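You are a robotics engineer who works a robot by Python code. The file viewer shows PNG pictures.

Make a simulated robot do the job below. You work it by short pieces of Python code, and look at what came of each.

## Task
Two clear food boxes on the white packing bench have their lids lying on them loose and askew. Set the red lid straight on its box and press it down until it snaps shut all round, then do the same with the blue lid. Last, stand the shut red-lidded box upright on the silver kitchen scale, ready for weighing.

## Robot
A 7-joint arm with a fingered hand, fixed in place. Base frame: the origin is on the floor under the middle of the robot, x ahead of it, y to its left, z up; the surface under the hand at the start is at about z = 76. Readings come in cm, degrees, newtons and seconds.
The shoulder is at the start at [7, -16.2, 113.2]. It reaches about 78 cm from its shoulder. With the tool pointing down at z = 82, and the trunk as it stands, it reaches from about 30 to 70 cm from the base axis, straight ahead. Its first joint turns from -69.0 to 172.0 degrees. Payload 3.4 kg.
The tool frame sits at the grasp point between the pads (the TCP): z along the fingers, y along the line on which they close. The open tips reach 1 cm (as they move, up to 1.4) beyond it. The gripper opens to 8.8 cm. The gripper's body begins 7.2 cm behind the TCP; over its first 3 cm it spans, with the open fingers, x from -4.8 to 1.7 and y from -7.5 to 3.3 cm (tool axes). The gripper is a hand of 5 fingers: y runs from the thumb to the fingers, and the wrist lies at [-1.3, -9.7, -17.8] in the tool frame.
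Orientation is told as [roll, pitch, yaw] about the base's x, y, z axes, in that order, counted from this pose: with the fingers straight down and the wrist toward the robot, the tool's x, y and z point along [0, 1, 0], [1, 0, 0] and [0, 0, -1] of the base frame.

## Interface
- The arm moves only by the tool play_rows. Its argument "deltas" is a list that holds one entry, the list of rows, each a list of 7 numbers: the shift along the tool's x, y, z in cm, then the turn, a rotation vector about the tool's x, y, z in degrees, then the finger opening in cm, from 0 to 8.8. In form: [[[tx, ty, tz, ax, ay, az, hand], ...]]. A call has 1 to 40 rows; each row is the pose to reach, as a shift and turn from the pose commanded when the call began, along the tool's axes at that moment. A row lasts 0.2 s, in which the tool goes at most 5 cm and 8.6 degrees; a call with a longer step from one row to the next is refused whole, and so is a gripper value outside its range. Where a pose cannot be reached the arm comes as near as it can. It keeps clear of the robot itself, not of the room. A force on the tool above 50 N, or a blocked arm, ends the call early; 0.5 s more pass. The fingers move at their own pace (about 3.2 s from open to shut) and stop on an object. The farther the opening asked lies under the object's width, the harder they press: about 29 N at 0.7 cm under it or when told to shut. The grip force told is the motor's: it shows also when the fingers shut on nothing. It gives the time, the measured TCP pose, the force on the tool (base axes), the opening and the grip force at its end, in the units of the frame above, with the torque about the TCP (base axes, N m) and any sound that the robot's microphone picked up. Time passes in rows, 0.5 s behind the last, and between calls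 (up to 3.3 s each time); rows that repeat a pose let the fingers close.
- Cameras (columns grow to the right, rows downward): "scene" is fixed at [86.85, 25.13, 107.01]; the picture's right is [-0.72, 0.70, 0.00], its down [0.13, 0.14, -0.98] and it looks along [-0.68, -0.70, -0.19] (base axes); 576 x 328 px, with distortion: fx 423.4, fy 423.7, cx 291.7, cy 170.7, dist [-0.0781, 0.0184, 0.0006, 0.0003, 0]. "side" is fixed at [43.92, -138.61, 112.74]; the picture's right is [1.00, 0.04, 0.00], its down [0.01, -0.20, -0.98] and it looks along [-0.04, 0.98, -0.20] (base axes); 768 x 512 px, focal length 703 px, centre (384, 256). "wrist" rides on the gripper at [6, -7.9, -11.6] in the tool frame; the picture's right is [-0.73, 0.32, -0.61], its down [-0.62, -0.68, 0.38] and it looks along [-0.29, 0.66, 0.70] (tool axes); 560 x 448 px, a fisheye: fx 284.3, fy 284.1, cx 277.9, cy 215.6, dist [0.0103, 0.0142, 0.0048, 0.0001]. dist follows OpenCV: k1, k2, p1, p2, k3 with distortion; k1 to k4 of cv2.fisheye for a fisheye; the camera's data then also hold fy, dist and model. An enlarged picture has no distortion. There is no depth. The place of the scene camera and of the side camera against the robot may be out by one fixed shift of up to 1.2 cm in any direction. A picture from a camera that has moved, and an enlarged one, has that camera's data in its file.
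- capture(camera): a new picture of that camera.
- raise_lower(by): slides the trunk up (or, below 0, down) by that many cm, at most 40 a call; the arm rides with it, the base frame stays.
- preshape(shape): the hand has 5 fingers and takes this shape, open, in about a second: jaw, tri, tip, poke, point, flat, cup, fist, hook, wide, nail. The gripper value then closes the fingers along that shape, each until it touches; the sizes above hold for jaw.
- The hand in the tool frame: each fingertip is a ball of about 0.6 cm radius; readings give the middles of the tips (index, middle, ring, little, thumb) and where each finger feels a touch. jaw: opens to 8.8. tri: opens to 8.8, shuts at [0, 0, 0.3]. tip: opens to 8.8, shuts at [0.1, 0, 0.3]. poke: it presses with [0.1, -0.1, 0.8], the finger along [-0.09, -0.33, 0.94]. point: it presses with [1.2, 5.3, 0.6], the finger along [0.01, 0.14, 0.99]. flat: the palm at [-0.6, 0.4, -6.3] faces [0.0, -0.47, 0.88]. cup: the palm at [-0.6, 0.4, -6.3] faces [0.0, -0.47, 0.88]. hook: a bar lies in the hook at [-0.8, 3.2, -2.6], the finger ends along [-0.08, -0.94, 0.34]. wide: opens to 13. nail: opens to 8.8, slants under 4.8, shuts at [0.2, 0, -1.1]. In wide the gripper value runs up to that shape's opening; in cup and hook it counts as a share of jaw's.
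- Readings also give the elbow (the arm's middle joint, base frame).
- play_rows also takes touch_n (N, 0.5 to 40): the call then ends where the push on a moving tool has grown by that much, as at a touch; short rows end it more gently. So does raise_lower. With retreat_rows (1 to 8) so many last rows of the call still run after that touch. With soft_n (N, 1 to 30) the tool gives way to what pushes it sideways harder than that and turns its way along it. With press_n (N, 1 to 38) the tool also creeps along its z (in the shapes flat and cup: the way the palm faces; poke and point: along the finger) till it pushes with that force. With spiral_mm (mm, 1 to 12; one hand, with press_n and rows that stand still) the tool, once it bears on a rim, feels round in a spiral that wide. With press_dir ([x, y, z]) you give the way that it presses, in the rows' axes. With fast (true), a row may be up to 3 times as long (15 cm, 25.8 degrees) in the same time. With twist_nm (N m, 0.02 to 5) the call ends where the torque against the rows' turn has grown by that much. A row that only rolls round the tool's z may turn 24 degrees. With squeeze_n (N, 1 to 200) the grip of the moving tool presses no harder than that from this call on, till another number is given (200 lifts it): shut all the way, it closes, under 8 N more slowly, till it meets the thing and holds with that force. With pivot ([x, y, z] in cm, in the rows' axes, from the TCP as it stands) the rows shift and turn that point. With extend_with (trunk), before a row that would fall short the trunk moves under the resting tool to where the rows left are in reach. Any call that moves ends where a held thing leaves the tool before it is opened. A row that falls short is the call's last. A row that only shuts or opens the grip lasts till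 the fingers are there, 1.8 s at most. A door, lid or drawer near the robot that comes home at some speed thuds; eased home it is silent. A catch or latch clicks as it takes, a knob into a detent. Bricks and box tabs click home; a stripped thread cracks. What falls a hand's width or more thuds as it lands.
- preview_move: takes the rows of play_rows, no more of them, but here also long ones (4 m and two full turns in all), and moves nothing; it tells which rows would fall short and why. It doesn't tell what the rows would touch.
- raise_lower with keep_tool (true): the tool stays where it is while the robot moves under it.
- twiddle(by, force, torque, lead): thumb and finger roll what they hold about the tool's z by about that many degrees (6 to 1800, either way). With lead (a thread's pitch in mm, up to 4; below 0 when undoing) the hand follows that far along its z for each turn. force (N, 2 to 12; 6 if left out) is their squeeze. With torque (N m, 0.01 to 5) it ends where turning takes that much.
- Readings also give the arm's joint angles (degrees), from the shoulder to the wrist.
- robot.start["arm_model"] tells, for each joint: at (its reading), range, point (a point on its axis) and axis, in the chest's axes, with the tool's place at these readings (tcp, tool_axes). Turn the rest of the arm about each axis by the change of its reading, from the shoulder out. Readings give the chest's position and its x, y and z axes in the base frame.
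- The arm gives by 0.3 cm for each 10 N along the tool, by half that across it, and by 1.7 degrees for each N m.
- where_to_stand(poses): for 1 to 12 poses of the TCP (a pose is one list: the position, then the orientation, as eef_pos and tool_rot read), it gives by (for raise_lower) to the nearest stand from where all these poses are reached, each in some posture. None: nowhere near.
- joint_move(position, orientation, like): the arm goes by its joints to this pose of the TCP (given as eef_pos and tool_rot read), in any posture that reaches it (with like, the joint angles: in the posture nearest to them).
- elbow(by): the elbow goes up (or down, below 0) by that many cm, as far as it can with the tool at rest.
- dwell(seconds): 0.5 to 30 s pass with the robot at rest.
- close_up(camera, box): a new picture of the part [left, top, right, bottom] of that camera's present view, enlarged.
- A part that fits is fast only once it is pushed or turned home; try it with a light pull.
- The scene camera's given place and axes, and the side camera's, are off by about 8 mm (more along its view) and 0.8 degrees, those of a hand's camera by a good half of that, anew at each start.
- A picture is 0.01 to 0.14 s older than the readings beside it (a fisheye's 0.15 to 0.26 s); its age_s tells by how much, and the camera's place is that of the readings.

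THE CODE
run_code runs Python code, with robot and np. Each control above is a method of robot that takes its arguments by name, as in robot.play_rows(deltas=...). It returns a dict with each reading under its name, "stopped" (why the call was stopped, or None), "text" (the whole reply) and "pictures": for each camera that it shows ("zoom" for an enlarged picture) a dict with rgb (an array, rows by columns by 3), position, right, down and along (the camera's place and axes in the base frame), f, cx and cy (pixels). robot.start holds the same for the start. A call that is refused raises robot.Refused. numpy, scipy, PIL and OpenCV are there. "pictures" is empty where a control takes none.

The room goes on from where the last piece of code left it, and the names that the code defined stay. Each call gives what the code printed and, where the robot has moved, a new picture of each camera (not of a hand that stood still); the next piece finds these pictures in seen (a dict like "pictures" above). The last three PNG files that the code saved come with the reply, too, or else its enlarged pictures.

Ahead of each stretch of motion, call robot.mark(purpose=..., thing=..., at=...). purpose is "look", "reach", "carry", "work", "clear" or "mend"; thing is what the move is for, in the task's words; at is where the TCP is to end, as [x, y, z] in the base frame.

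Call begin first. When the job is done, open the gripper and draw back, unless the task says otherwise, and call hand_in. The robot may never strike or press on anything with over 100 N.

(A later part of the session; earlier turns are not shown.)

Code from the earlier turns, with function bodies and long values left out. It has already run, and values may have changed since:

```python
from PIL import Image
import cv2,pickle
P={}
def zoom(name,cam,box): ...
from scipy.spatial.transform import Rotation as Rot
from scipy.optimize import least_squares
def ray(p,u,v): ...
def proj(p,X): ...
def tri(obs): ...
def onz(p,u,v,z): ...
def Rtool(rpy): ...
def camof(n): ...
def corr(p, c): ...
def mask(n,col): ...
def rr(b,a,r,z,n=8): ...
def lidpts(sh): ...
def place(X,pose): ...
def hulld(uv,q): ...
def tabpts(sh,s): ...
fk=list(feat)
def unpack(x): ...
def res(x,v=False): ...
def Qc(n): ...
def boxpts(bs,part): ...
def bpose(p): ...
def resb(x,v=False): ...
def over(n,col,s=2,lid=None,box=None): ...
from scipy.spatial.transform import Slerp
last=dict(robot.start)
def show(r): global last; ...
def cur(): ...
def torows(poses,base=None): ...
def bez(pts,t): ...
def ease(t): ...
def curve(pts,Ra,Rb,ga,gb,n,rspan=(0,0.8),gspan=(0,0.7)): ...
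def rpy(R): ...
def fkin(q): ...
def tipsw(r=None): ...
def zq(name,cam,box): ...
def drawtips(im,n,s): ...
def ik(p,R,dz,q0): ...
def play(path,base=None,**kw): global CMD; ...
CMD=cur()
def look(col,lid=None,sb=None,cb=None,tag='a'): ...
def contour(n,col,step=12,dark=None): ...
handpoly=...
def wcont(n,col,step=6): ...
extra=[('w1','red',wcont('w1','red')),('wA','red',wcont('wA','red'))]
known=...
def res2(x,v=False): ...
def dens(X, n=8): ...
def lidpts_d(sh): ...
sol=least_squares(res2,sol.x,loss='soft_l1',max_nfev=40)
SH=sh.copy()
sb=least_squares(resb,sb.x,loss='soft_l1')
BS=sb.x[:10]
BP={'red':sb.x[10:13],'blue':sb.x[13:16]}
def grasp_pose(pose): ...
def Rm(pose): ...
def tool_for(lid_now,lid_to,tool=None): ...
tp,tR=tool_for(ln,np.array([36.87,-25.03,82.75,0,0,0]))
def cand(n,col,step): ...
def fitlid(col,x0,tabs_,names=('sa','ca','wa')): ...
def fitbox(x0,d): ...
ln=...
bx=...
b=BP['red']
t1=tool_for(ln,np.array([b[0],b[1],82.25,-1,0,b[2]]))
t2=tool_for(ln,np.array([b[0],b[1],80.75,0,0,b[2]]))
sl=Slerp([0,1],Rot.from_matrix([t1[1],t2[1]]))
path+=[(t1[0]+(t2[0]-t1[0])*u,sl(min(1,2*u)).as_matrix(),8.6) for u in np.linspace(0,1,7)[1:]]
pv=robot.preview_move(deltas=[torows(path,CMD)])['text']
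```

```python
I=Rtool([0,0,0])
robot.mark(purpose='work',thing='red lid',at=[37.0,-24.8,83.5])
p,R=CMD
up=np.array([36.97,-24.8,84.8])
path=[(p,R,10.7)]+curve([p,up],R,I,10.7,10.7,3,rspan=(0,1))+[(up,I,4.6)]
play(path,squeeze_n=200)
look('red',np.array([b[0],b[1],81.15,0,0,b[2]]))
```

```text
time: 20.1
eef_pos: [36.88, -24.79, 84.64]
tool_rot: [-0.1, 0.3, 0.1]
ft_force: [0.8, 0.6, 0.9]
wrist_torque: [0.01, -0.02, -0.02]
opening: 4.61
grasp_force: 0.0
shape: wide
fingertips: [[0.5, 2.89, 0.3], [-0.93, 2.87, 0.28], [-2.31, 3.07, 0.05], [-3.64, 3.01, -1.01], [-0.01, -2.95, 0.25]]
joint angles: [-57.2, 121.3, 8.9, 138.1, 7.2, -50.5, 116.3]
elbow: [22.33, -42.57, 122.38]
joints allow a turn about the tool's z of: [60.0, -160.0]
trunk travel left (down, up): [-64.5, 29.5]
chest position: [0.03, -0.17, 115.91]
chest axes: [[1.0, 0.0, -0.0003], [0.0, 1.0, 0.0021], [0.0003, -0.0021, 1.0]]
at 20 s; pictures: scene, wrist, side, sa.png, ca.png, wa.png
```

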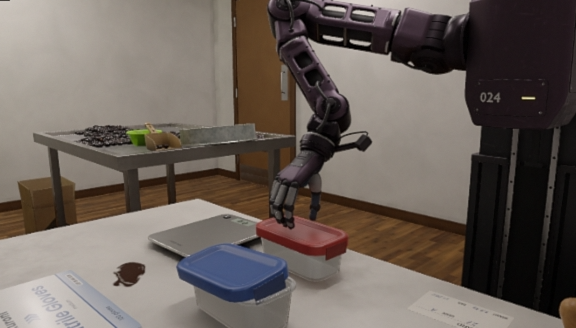

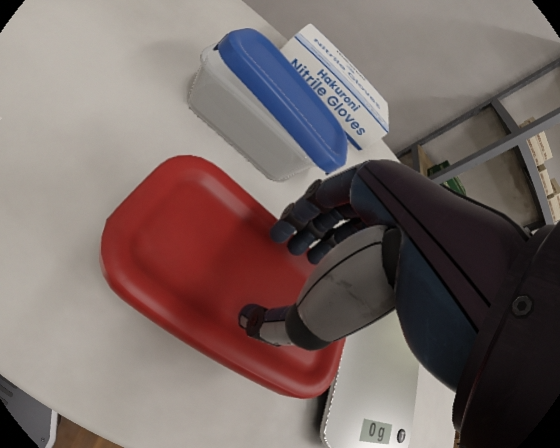

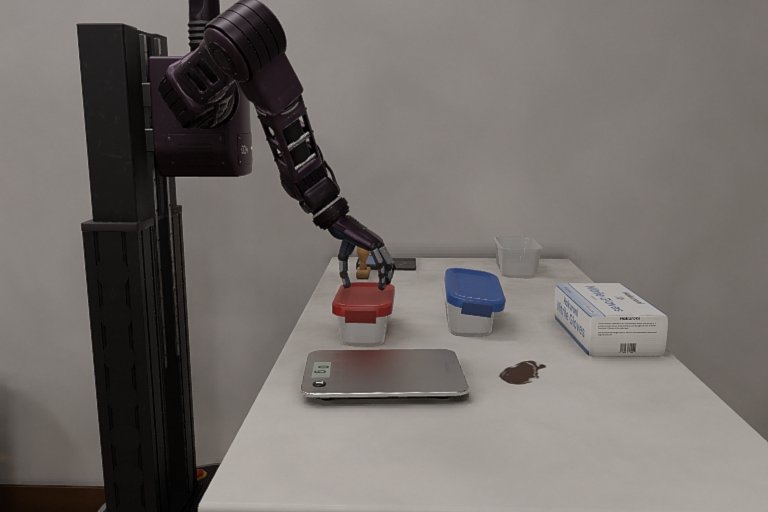

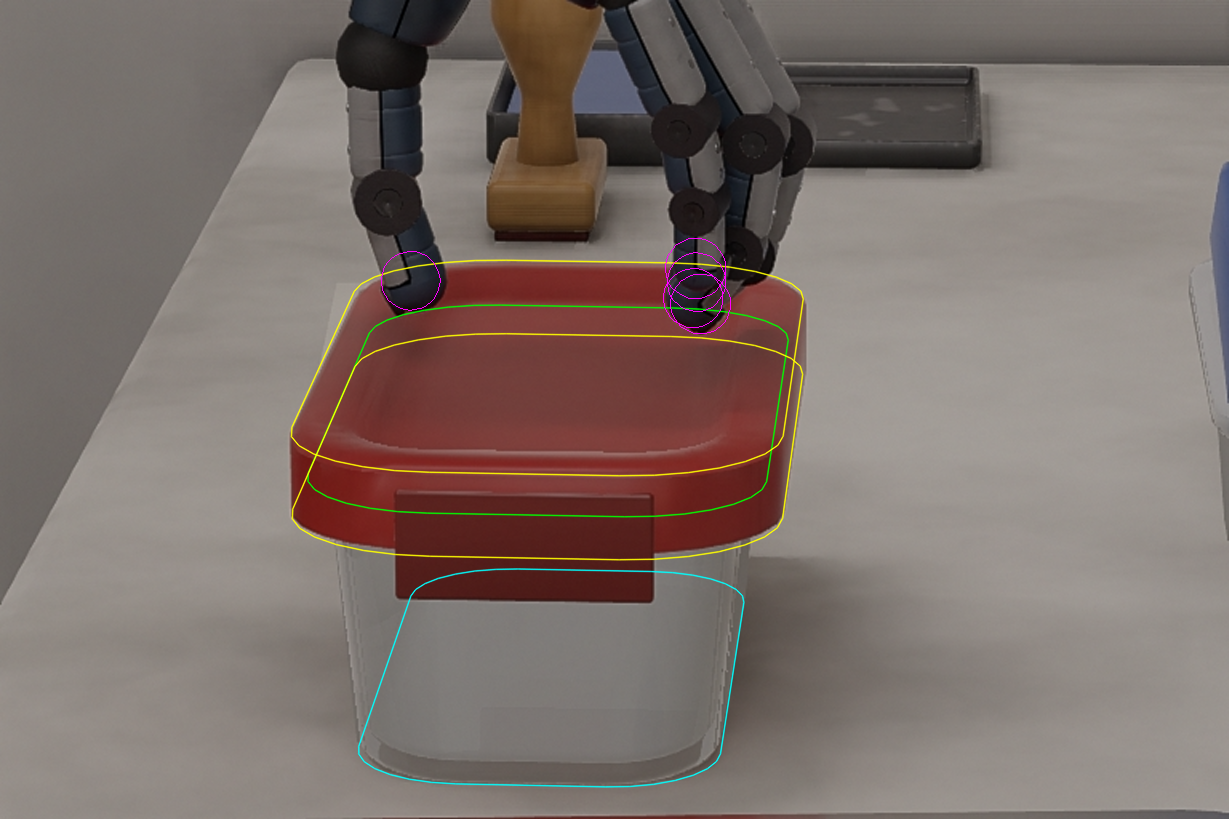

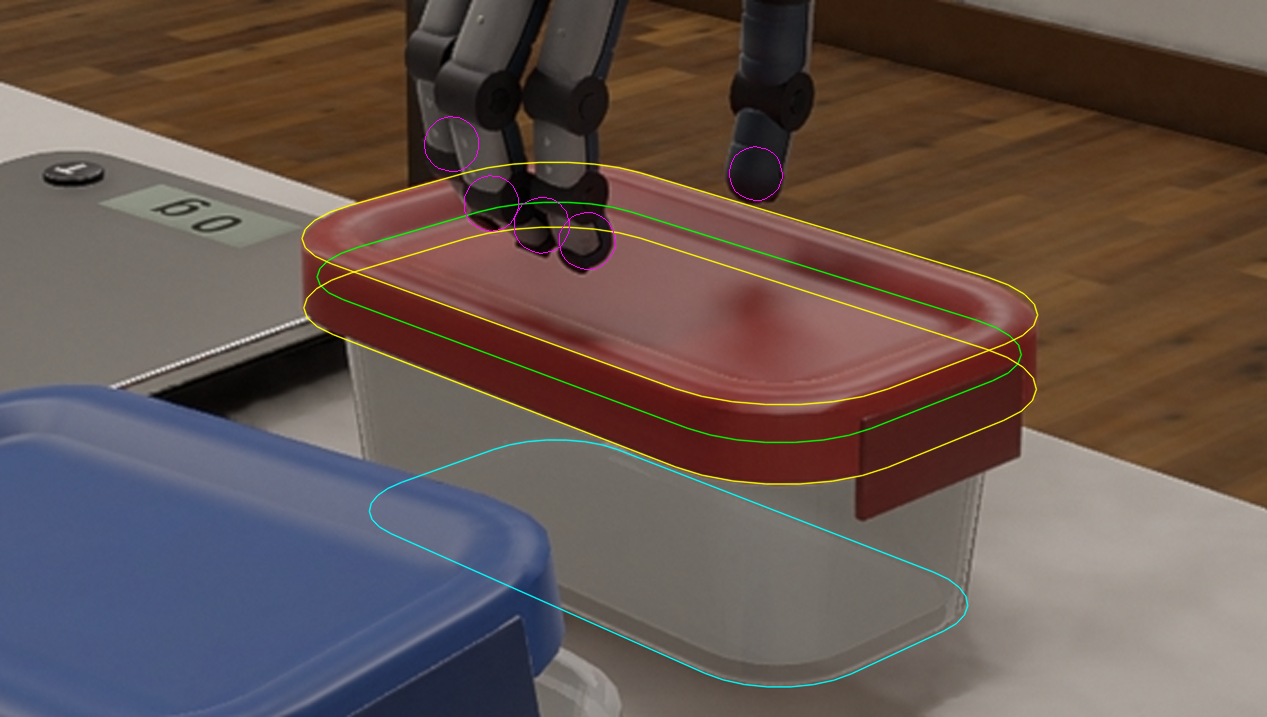

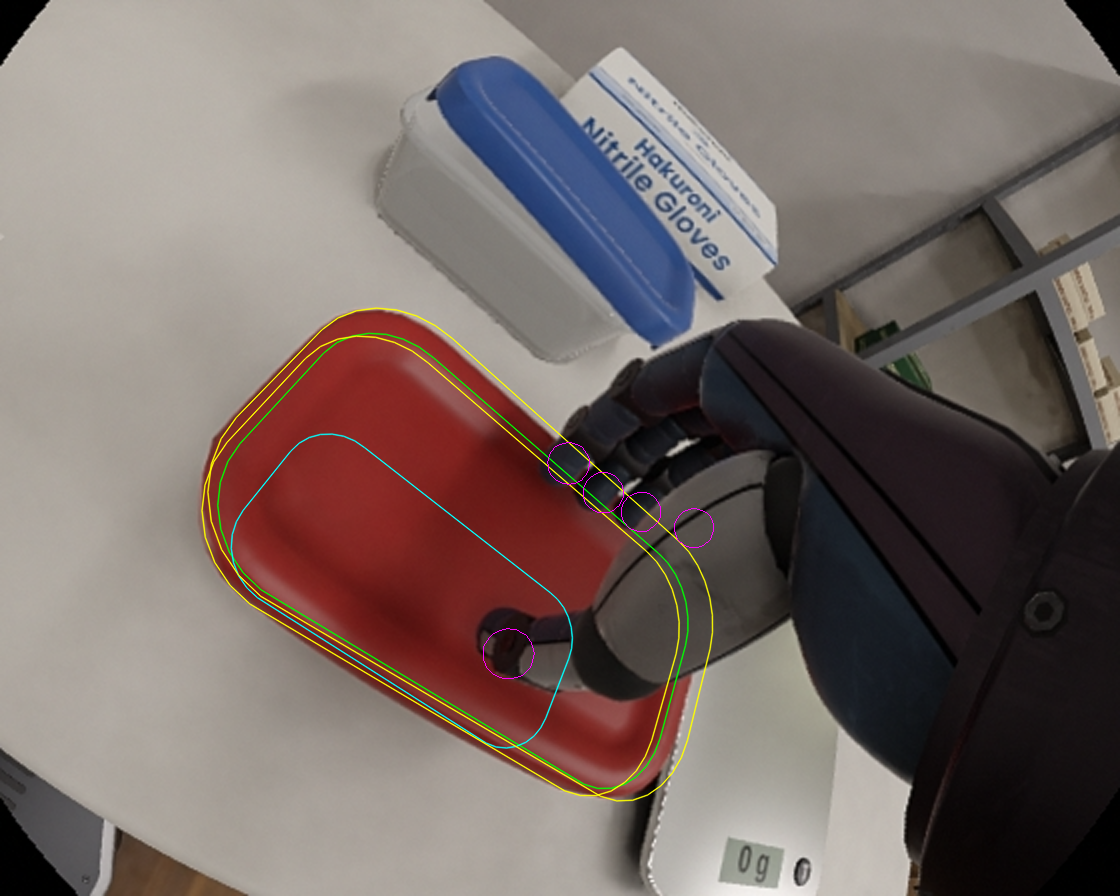

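```python
Lrest=fitlid('red',[b[0],b[1],81.15,0,0,b[2]],{'sa':np.array([(396,490),(654,494),(654,602),(395,599)])/1.6,'ca':np.array([(1023,363),(861,418),(857,521),(1021,454)])/2.2})
P['srest']=P['sa'];P['crest']=P['ca']
robot.mark(purpose='work',thing='red lid',at=[37.0,-24.8,83.0])
zs=[84.3,83.9]+list(np.arange(83.65,81.3,-0.22))
play([([37.0,-24.8,z],I,4.6) for z in zs],touch_n=33)
look('red',Lrest)
```

```text
lid [ 36.99 -24.97  81.16  -0.45  -0.41  -1.01] {'sa': 104, 'ca': 89, 'wa': 75} rms 0.35
time: 22.8
eef_pos: [37.06, -24.6, 83.38]
tool_rot: [0.2, -0.2, -0.3]
ft_force: [1.1, -2.1, 6.8]
wrist_torque: [-0.03, 0.0, 0.0]
opening: 4.67
grasp_force: 0.1
shape: wide
fingertips: [[0.59, 2.98, 0.31], [-0.93, 2.87, 0.28], [-2.31, 3.07, 0.05], [-3.64, 3.01, -1.01], [-0.03, -2.79, 0.26]]
touch: [-, [-0.76, 2.86, 1.1], -, -, [0.32, -3.18, 1.04]]
joint angles: [-62.0, 121.2, 11.8, 136.4, 5.1, -51.3, 117.6]
elbow: [22.72, -42.12, 121.2]
joints allow a turn about the tool's z of: [30.0, -130.0]
trunk travel left (down, up): [-64.5, 29.5]
chest position: [-0.02, -0.11, 115.83]
chest axes: [[1.0, 0.0003, 0.0004], [-0.0003, 1.0, 0.0018], [-0.0004, -0.0018, 1.0]]
heard: snap
stopped in row 11: the force on the tool changed by as much as was asked; the commanded pose now lies on the row's line, as far along as the tool got
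at 23 s; pictures: scene, wrist, side, sa.png, ca.png, wa.png
```

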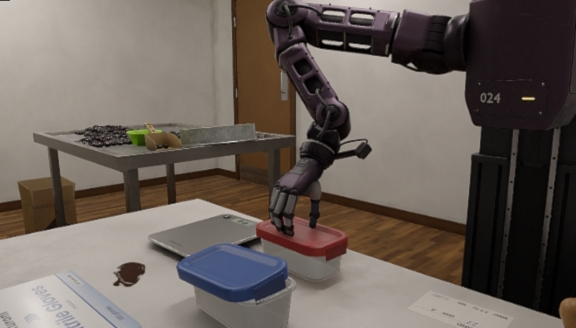

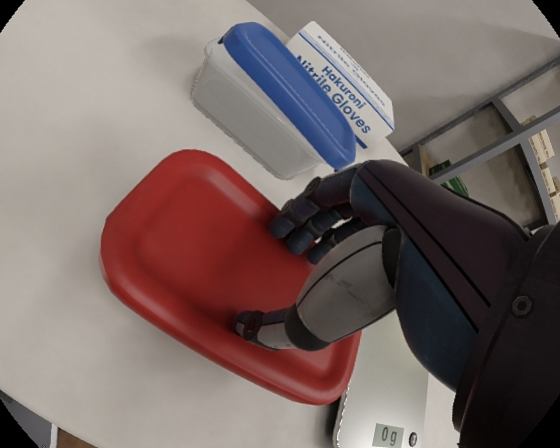

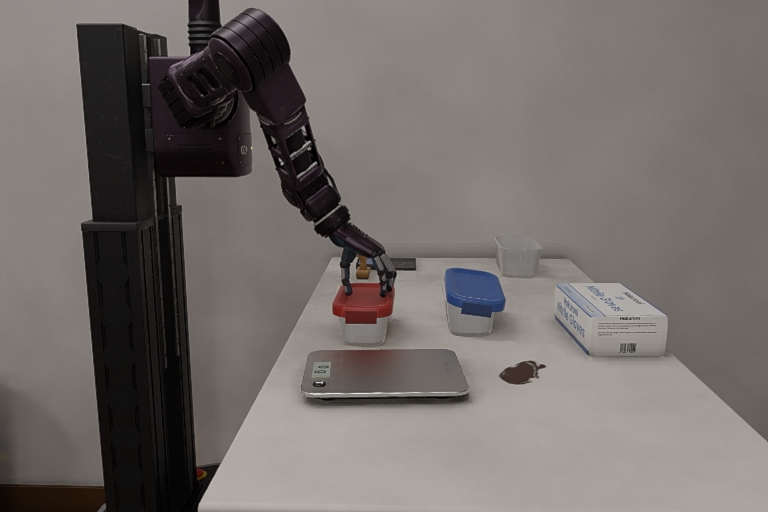

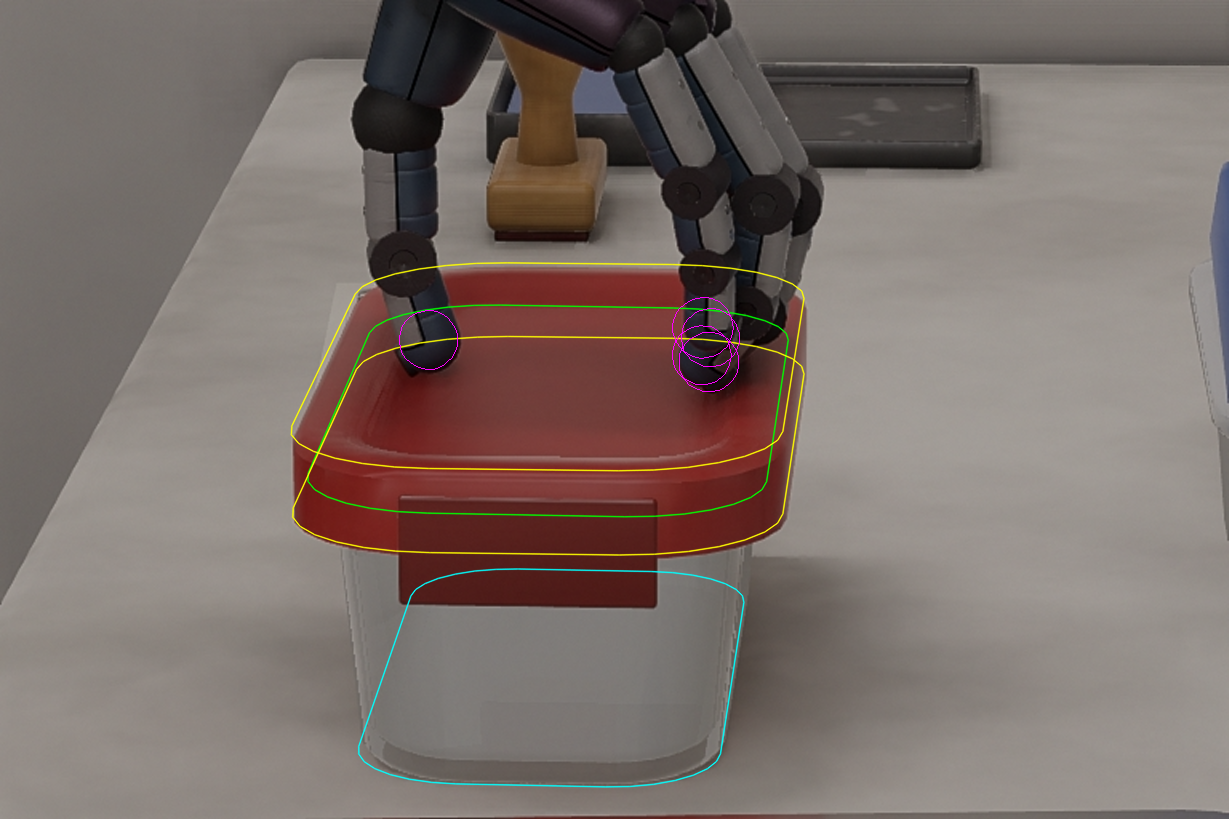

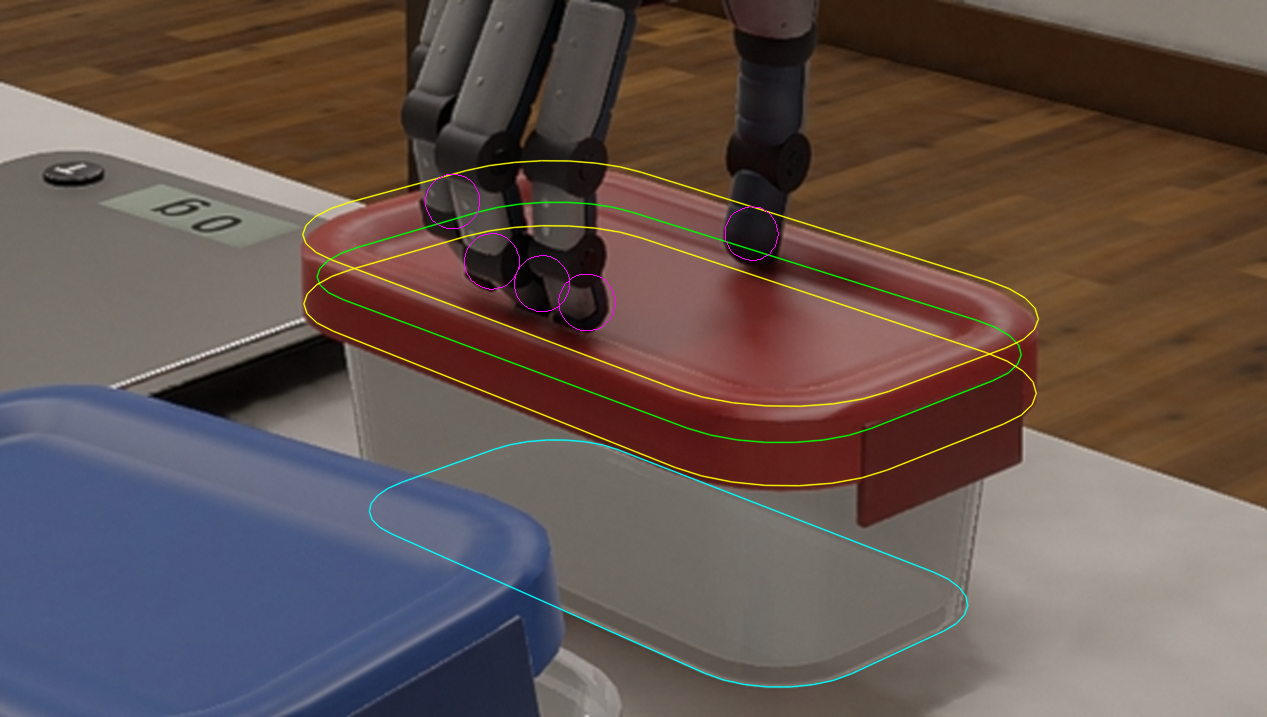

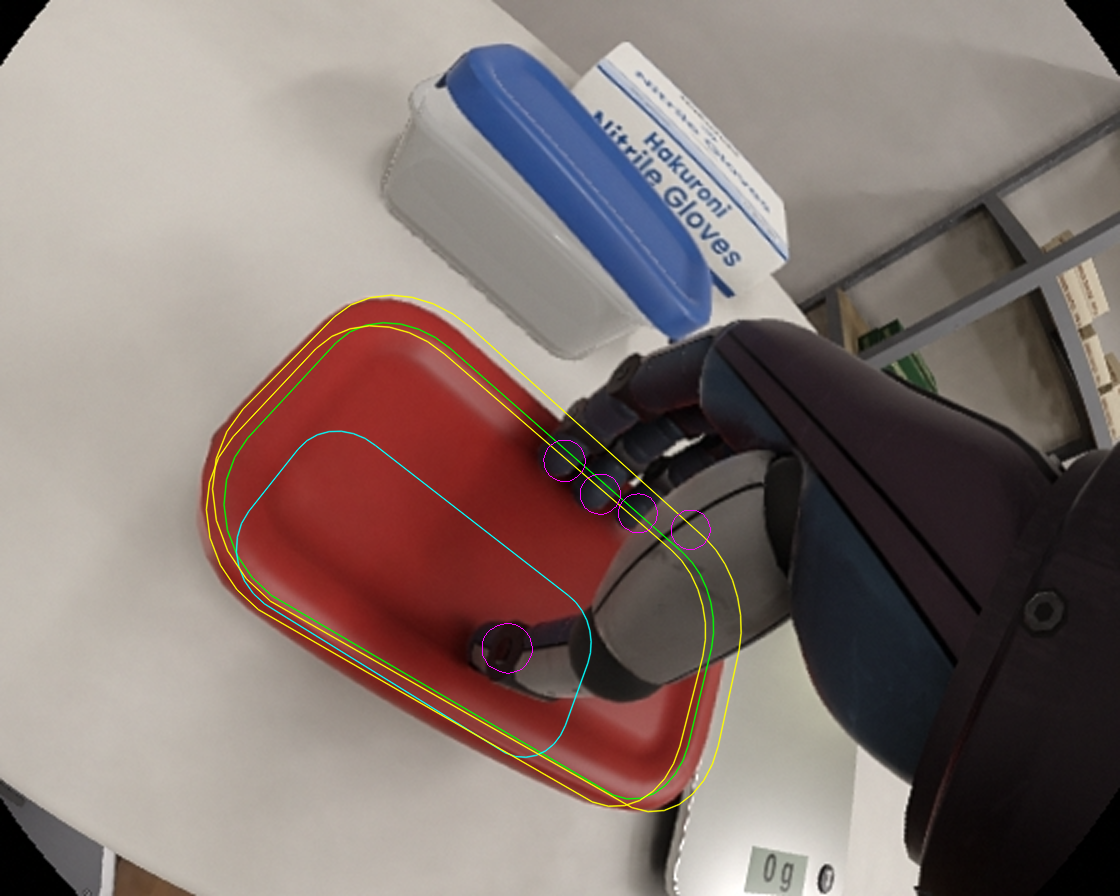

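```python
from scipy.ndimage import map_coordinates,gaussian_filter
def corners_z(l): return place(np.array([[-4,-7.6,0],[4,-7.6,0],[-4,7.6,0],[4,7.6,0.]]),l)[:,2]
L0=fitlid('red',Lrest,{'srest':np.array([(396,490),(654,494),(654,602),(395,599)])/1.6,'crest':np.array([(1023,363),(861,418),(857,521),(1021,454)])/2.2},names=('srest','crest'))
L1=fitlid('red',Lrest-[0,0,.15,0,0,0],{'sa':np.array([(399,496),(657,500),(657,608),(399,604)])/1.6,'ca':np.array([(1024,370),(862,424),(858,527),(1022,461)])/2.2},names=('sa','ca'))
print(corners_z(L0),corners_z(L1))
def g(n): return P[n]['rgb']
A=np.hstack([g('srest')[150:400,160:530],g('sa')[150:400,160:530]]);B=np.hstack([g('crest')[50:260,120:490],g('ca')[50:260,120:490]])
Image.fromarray(cv2.resize(np.vstack([A,B]),None,fx=2.2,fy=2.2,interpolation=cv2.INTER_CUBIC)).save('cmp.png')
D=np.vstack([(g('sa')[150:512,160:530].astype(float)-g('srest')[150:512,160:530]),(g('ca')[50:326,120:490].astype(float)-g('crest')[50:326,120:490])])
Image.fromarray(cv2.resize(np.clip(128+2*D,0,255).astype(np.uint8),None,fx=2.5,fy=2.5,interpolation=cv2.INTER_CUBIC)).save('diff.png')
```

```text
lid [ 36.99 -24.98  81.16  -0.46  -0.41  -1.02] {'srest': 104, 'crest': 89} rms 0.38
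lid [ 37.03 -24.95  81.04  -0.47  -0.38  -0.92] {'sa': 102, 'ca': 83} rms 0.36
[81.2  81.25 81.07 81.13] [81.08 81.13 80.95 81.  ]
at 23 s; pictures: cmp.png, diff.png
```

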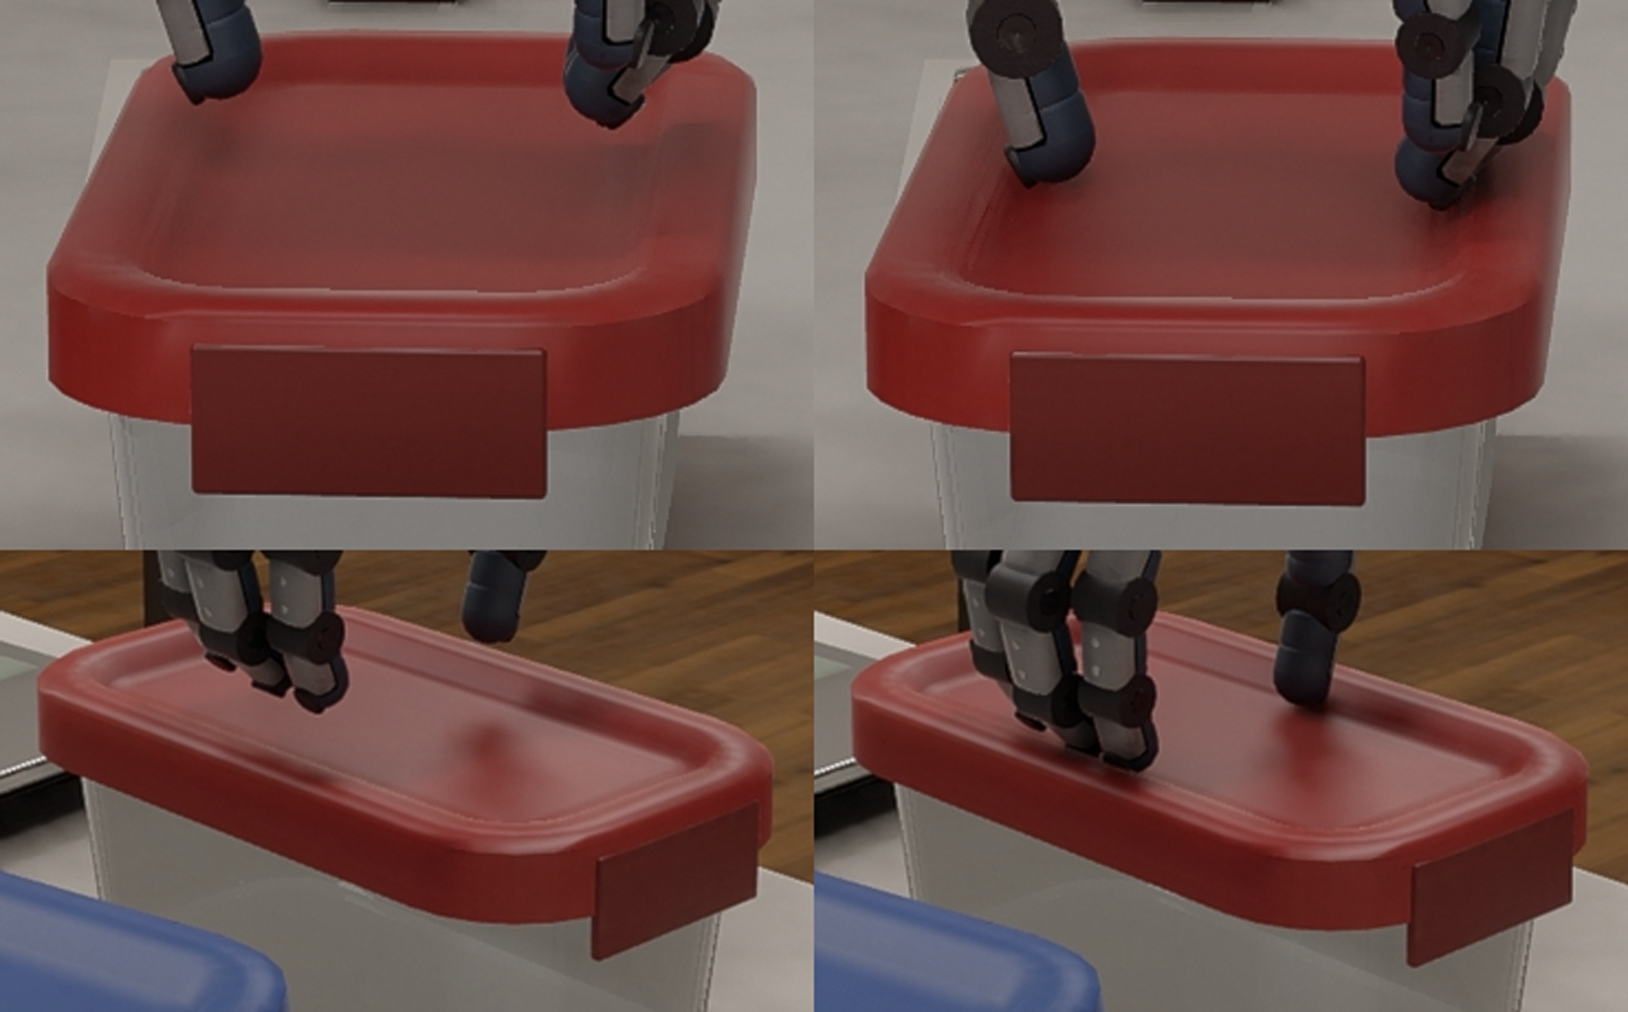

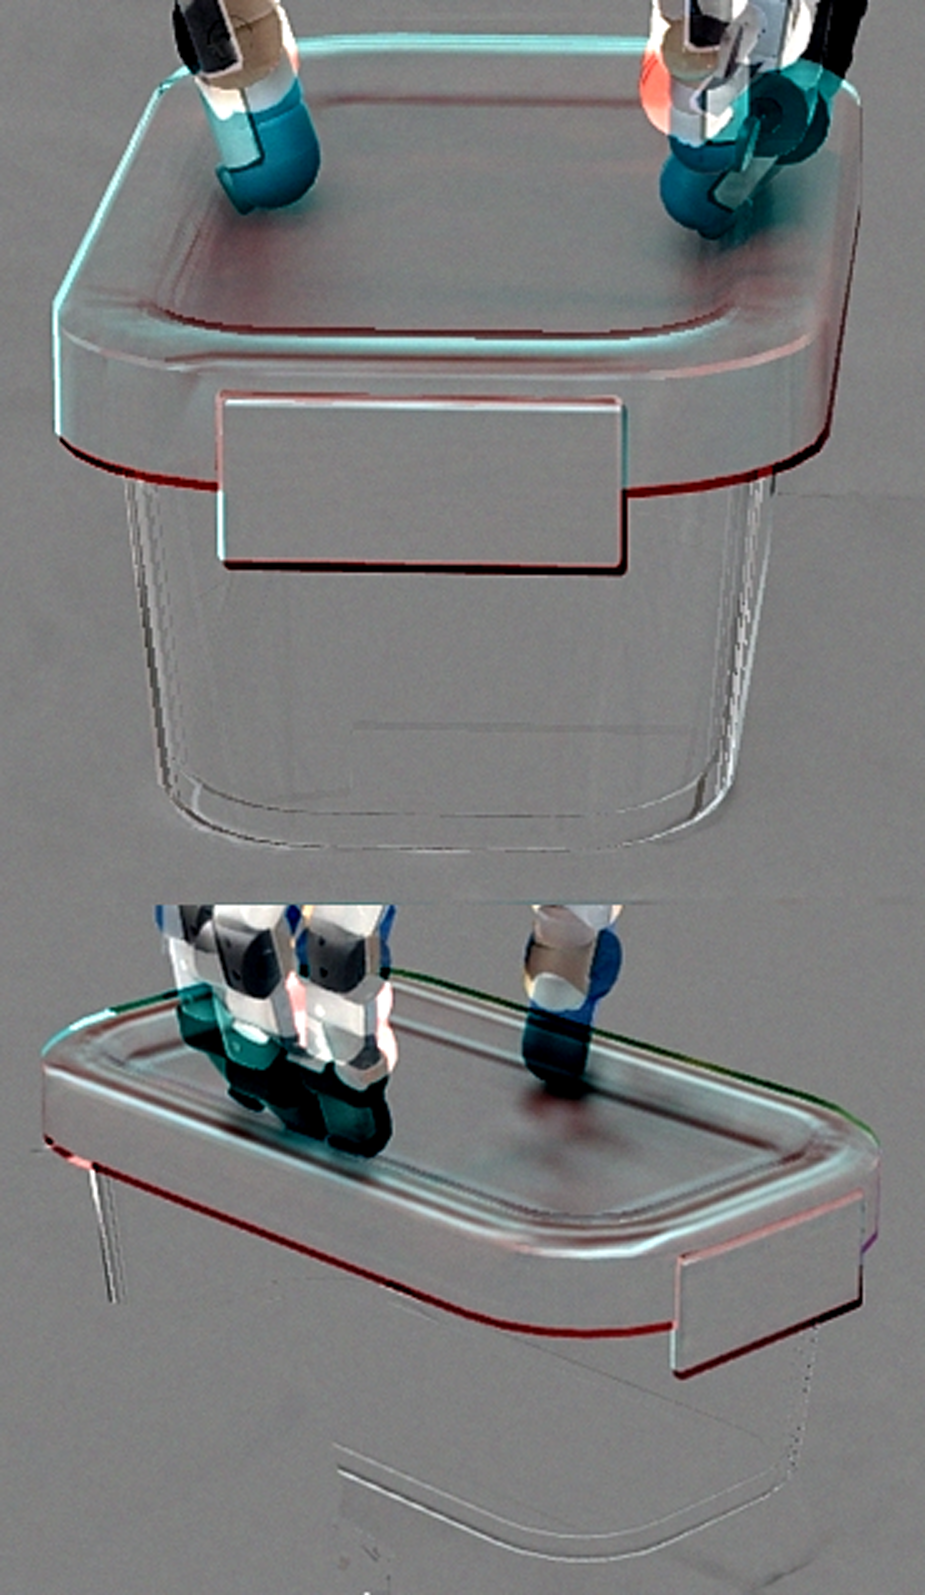

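```python
P['sP']=P['sa'];P['cP']=P['ca'];P['wP']=P['wa'];TP=tipsw()
known+=[('sP',429/1.6,341/1.6,TP[4]),('cP',752/2.2,235/2.2,TP[4])]
def sel(n,col,l,thr,step):
    c=cand(n,col,step)
    if n[0]=='w': c=np.array([q for q in c if cv2.pointPolygonTest(handpoly,tuple(q),True)<0])
    return c[np.abs(hulld(proj(Qc(n),place(lidpts_d(SH),l)),c+.5)+.6)<thr]
extra=[e for e in extra if e[1]=='red']
exP=[('sP',sel('sP','red',L1,3,8)),('cP',sel('cP','red',L1,3,8)),('wP',sel('wP','red',L1,7,8))]
tP={'sP':np.array([(399,496),(657,500),(657,608),(399,604)])/1.6,'cP':np.array([(1024,370),(862,424),(858,527),(1022,461)])/2.2}
def res3(x,v=False):
    r=[res2(x[:-4])];c_,F_,sh_,po_=unpack(x[:-4]);l=np.r_[x[-4:-1],0,0,x[-1]]
    for n,c in exP:
        e=hulld(proj(corr(P[n],c_[camof(n)]),place(lidpts_d(sh_),l)),c+.5)+.6;r.append(e/2)
        if v:print(n,e.std(),e.mean())
    for n,t in tP.items(): r.append((proj(corr(P[n],c_[camof(n)]),place(tabpts(sh_,-1 if n[0]=='s' else 1),l))-t).ravel()/1.5)
    return np.concatenate(r)
s3=least_squares(res3,np.r_[sol.x,L1[:3],L1[5]],loss='soft_l1',max_nfev=30);res3(s3.x,True)
cc,F,sh,po=unpack(s3.x[:-4]);print(cc,dict(zip(fk,F)),sh,po,s3.x[-4:],sep='\n')
SH=sh.copy();PO={k:v.copy() for k,v in po.items()};LR=np.r_[s3.x[-4:-1],0,0,s3.x[-1]]
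sb=least_squares(resb,sb.x,loss='soft_l1');print(sb.x);BS=sb.x[:10];BP={'red':LR[[0,1,5]],'blue':sb.x[13:16]}
gb,gRb=grasp_pose(PO['blue']);print(gb)
DZ=11
topb=gb+[0,0,DZ]
p,R=CMD
path=curve([p,p+[0,0,6],p+[9,1,10],topb],R,gRb,4.6,11.5,15,rspan=(0.1,1),gspan=(0.15,1))
print(robot.preview_move(deltas=[torows(path,CMD)])['text'])
for q in ([54.9,-18.8,81.7+DZ,4,-1.5,1],[54.9,-18.8,81.5+DZ,0,0,0]):
    print(robot.preview_move(deltas=[torows(path+[(q[:3],Rtool(q[3:]),11)],CMD)])['text'], ik(np.array(q[:3]),Rtool(q[3:]),2.7,np.array([-60,140,30,100,50,-30,90.])))
```

```text
sP 0.6184127213717158 -0.4523405132039492
cP 0.8344677974179646 -0.021461271459172156
wP 0.9987217001642676 0.45865539199017175
{'side': array([ 0.31,  0.45, -1.12,  0.16,  0.45,  0.01]), 'scene': array([-0.62, -0.28, -0.63, -0.3 ,  0.1 ,  0.29]), 'wrist': array([-0.2 , -0.25,  0.54, -0.56,  0.43, -0.4 ])}
{'A': array([ 30.93, -44.73,  77.77]), 'B': array([ 33.33, -44.5 ,  77.76]), 'C': array([ 33.75, -50.49,  77.76]), 'D': array([ 31.38, -50.69,  77.76]), 'T': array([ 32.78, -53.05,  78.01]), 'H': array([ 49.82, -46.36,  77.76]), 'sp': array([ 64.21, -40.35,  76.05]), 'g1': array([ 74.22, -35.82,  82.49]), 'g2': array([ 73.17, -14.74,  82.5 ])}
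[ 4.84  8.48  3.    1.65  0.22  2.48  8.43  1.19 -0.95]
{'red': array([ 37.61, -26.06,  81.86,   5.36,   7.23,  -0.02]), 'blue': array([ 55.58, -20.09,  81.89,   5.45,   7.19,   0.02])}
[ 36.95 -24.84  80.98  -0.72]
[  4.5    8.07   2.54  81.89   0.36   3.61   7.22   2.15   0.61  76.04  36.96 -24.97  -0.08  54.91 -19.05  -0.12]
[ 55.68 -19.82  82.72]
every row is in reach
fingertips at the last pose, as now bent (base frame): [[58.6, -19.2, 92.8], [58.5, -20.7, 92.6], [58.6, -22.1, 92.8], [58.8, -23.5, 93.6], [52.9, -19.8, 93.5]]
every row is in reach
fingertips at the last pose, as now bent (base frame): [[57.9, -18.1, 92.2], [57.8, -19.6, 92.1], [57.9, -21.0, 92.3], [58.0, -22.4, 93.2], [52.1, -18.8, 92.0]] (array([-59.68, 139.37,  32.41, 107.08,  51.12, -31.52,  92.32]), (np.float64(6.3), np.float64(0.0)), array([ 29.27, -35.14, 126.27]))
every row is in reach
fingertips at the last pose, as now bent (base frame): [[57.9, -18.2, 91.9], [57.8, -19.7, 91.9], [57.9, -21.1, 92.2], [58.0, -22.4, 93.2], [52.1, -18.8, 91.9]] (array([-60.82, 141.  ,  34.6 , 106.5 ,  54.83, -36.89,  88.8 ]), (np.float64(5.2), np.float64(0.0)), array([ 29.96, -34.37, 126.16]))
at 23 s; pictures: scene, wrist, side
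```

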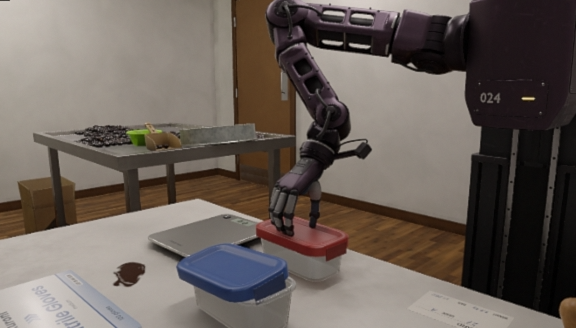

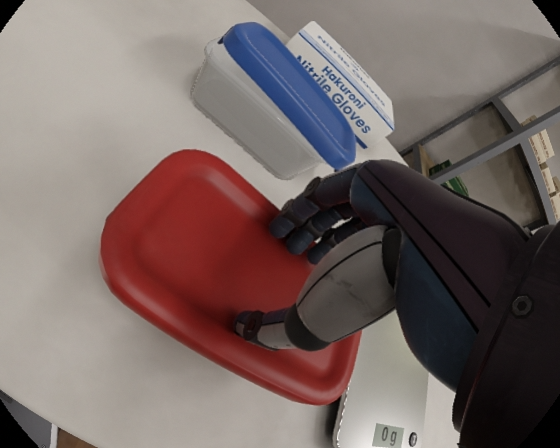

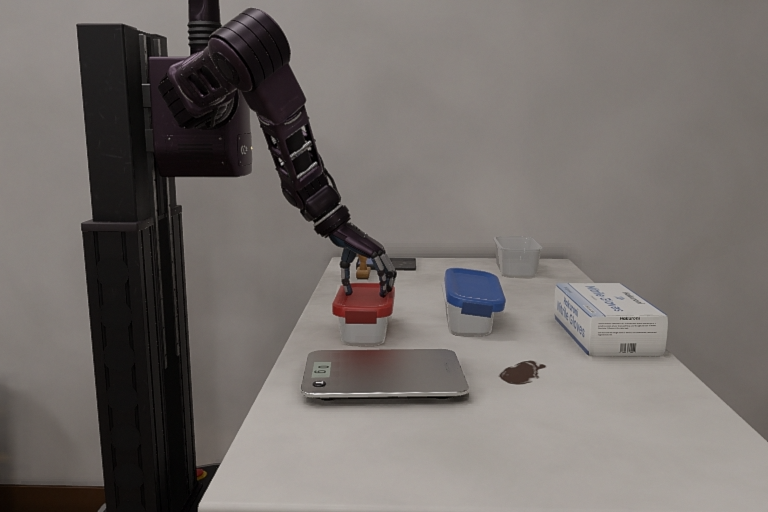

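```python
robot.mark(purpose='reach',thing='blue lid',at=gb.round(1).tolist())
play(path)
look('red',LR)
print(fitlid('red',LR,{},names=('sP','cP')),fitlid('red',LR,{},names=('sa','ca')))
Image.fromarray(drawtips(over('wa','blue',2,PO['blue']),'wa',2)).save('wa.png')
```

```text
time: 26.5
eef_pos: [55.89, -19.92, 93.15]
tool_rot: [5.5, 7.9, 0.4]
ft_force: [-0.7, 0.3, -0.1]
wrist_torque: [0.03, 0.01, -0.01]
opening: 10.9
grasp_force: 0.1
shape: wide
fingertips: [[0.5, 6.24, -0.32], [-1.0, 6.44, -0.56], [-2.41, 6.41, -0.89], [-3.55, 5.59, -2.13], [-0.12, -6.41, -0.63]]
joint angles: [-56.4, 145.9, 26.2, 97.1, 89.1, -24.8, 62.8]
elbow: [30.3, -32.29, 128.37]
joints allow a turn about the tool's z of: [40.0, -10.0]
trunk travel left (down, up): [-64.5, 29.5]
chest position: [0.05, -0.11, 115.79]
chest axes: [[1.0, 0.0, -0.0009], [0.0, 1.0, 0.0017], [0.0009, -0.0017, 1.0]]
lid [ 36.95 -24.84  80.95   0.12  -0.71  -0.77] {'sP': 99, 'cP': 90} rms 0.49
lid [ 36.95 -24.91  81.    -0.08  -0.02  -0.85] {'sa': 129, 'ca': 109} rms 0.36
[ 36.95 -24.84  80.95   0.12  -0.71  -0.77] [ 36.95 -24.91  81.    -0.08  -0.02  -0.85]
at 27 s; pictures: scene, wrist, side, sa.png, ca.png, wa.png
```

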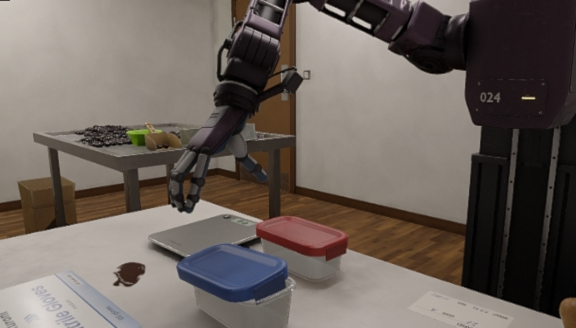

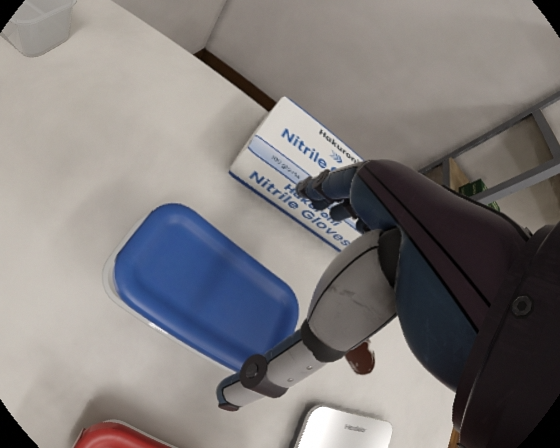

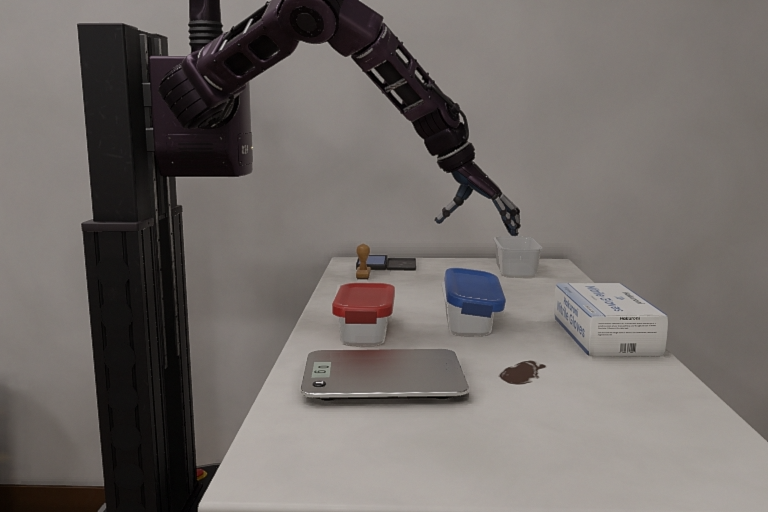

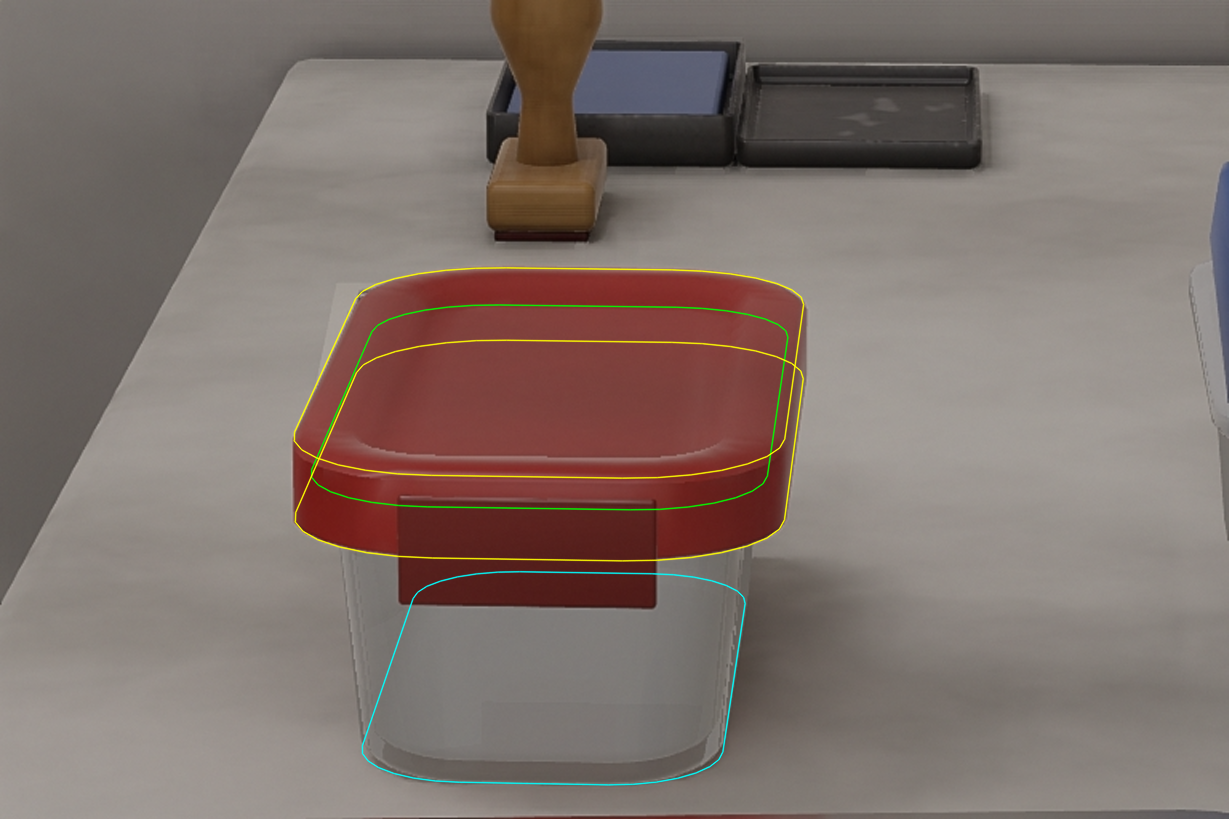

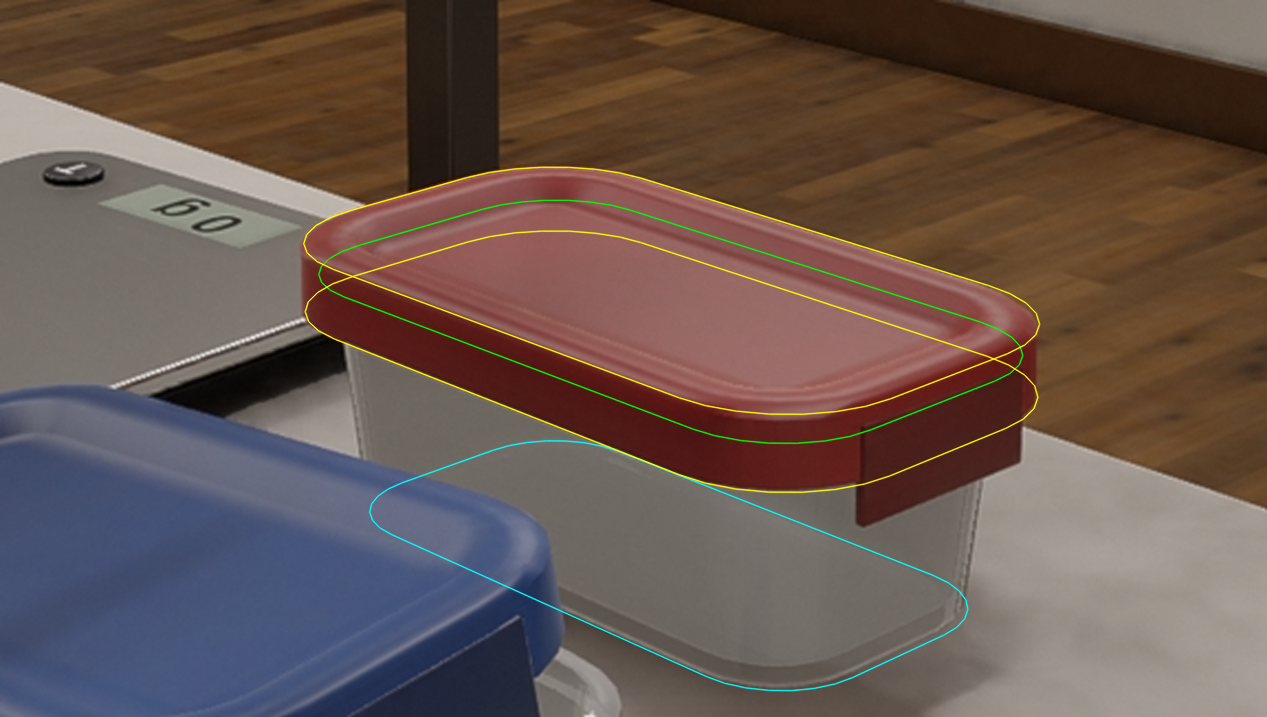

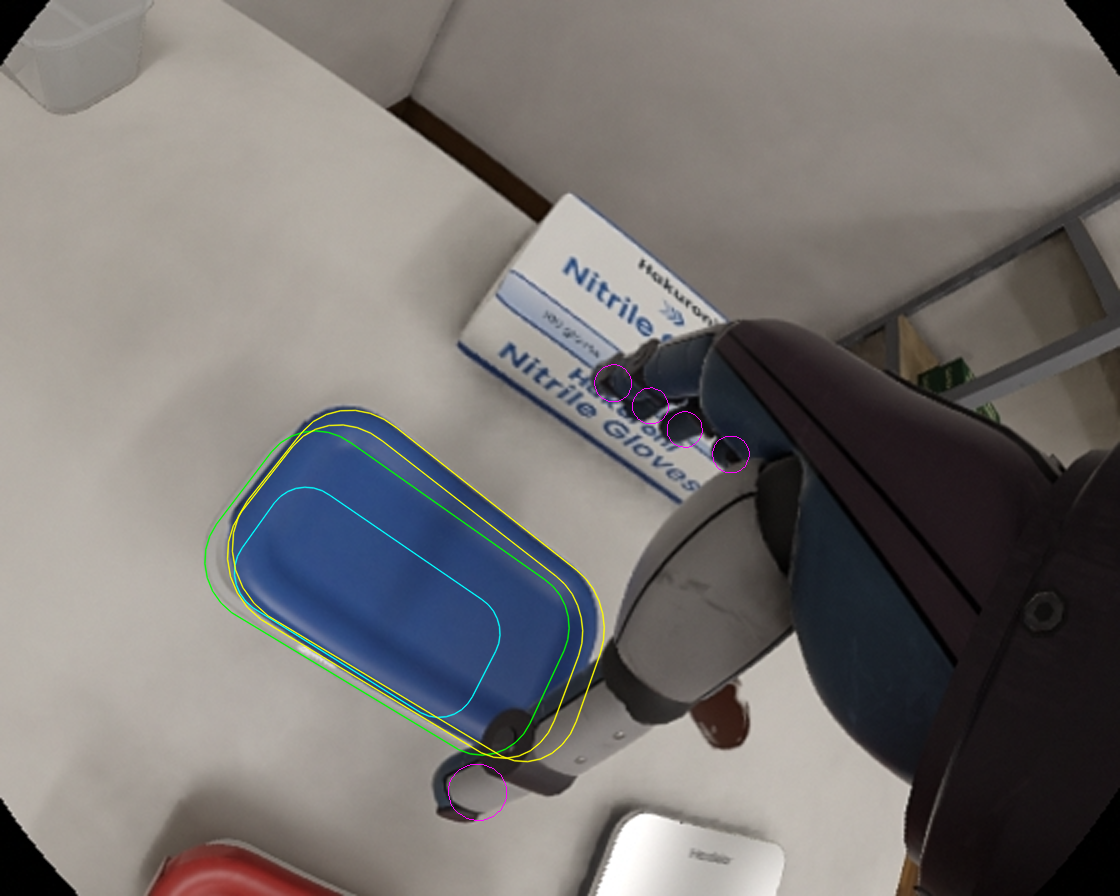

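```python
LR=np.array([36.95,-24.9,81.0,0,0,-0.85]);P['sRed']=P['sa'];P['cRed']=P['ca']
r=robot.capture(camera='wrist');print(r['text'])
zn=r['eef_pos'][2] if 'eef_pos' in r else last['eef_pos'][2]
robot.mark(purpose='reach',thing='blue lid',at=gb.round(1).tolist())
show(robot.raise_lower(by=float(82.75-zn)))
CMD=(CMD[0]+[0,0,82.75-zn],CMD[1]);print(CMD[0])
look('blue',PO['blue'])
```

```text
taken
time: 29.3
eef_pos: [55.74, -19.79, 82.94]
tool_rot: [5.5, 7.8, 0.4]
ft_force: [-0.5, 0.9, 1.4]
wrist_torque: [0.01, 0.01, -0.02]
opening: 10.95
grasp_force: 0.2
shape: wide
fingertips: [[0.48, 6.44, -0.47], [-1.0, 6.44, -0.56], [-2.41, 6.41, -0.89], [-3.71, 6.08, -2.5], [-0.09, -6.19, -0.73]]
joint angles: [-56.2, 145.8, 26.1, 97.2, 89.2, -24.8, 62.7]
elbow: [29.95, -32.64, 118.09]
trunk travel left (down, up): [-54.1, 39.9]
chest position: [0.05, -0.16, 105.34]
chest axes: [[1.0, 0.0, -0.0009], [0.0, 1.0, 0.0016], [0.0009, -0.0016, 1.0]]
[ 55.68 -19.82  83.32]
at 29 s; pictures: scene, wrist, side, sa.png, ca.png, wa.png
```

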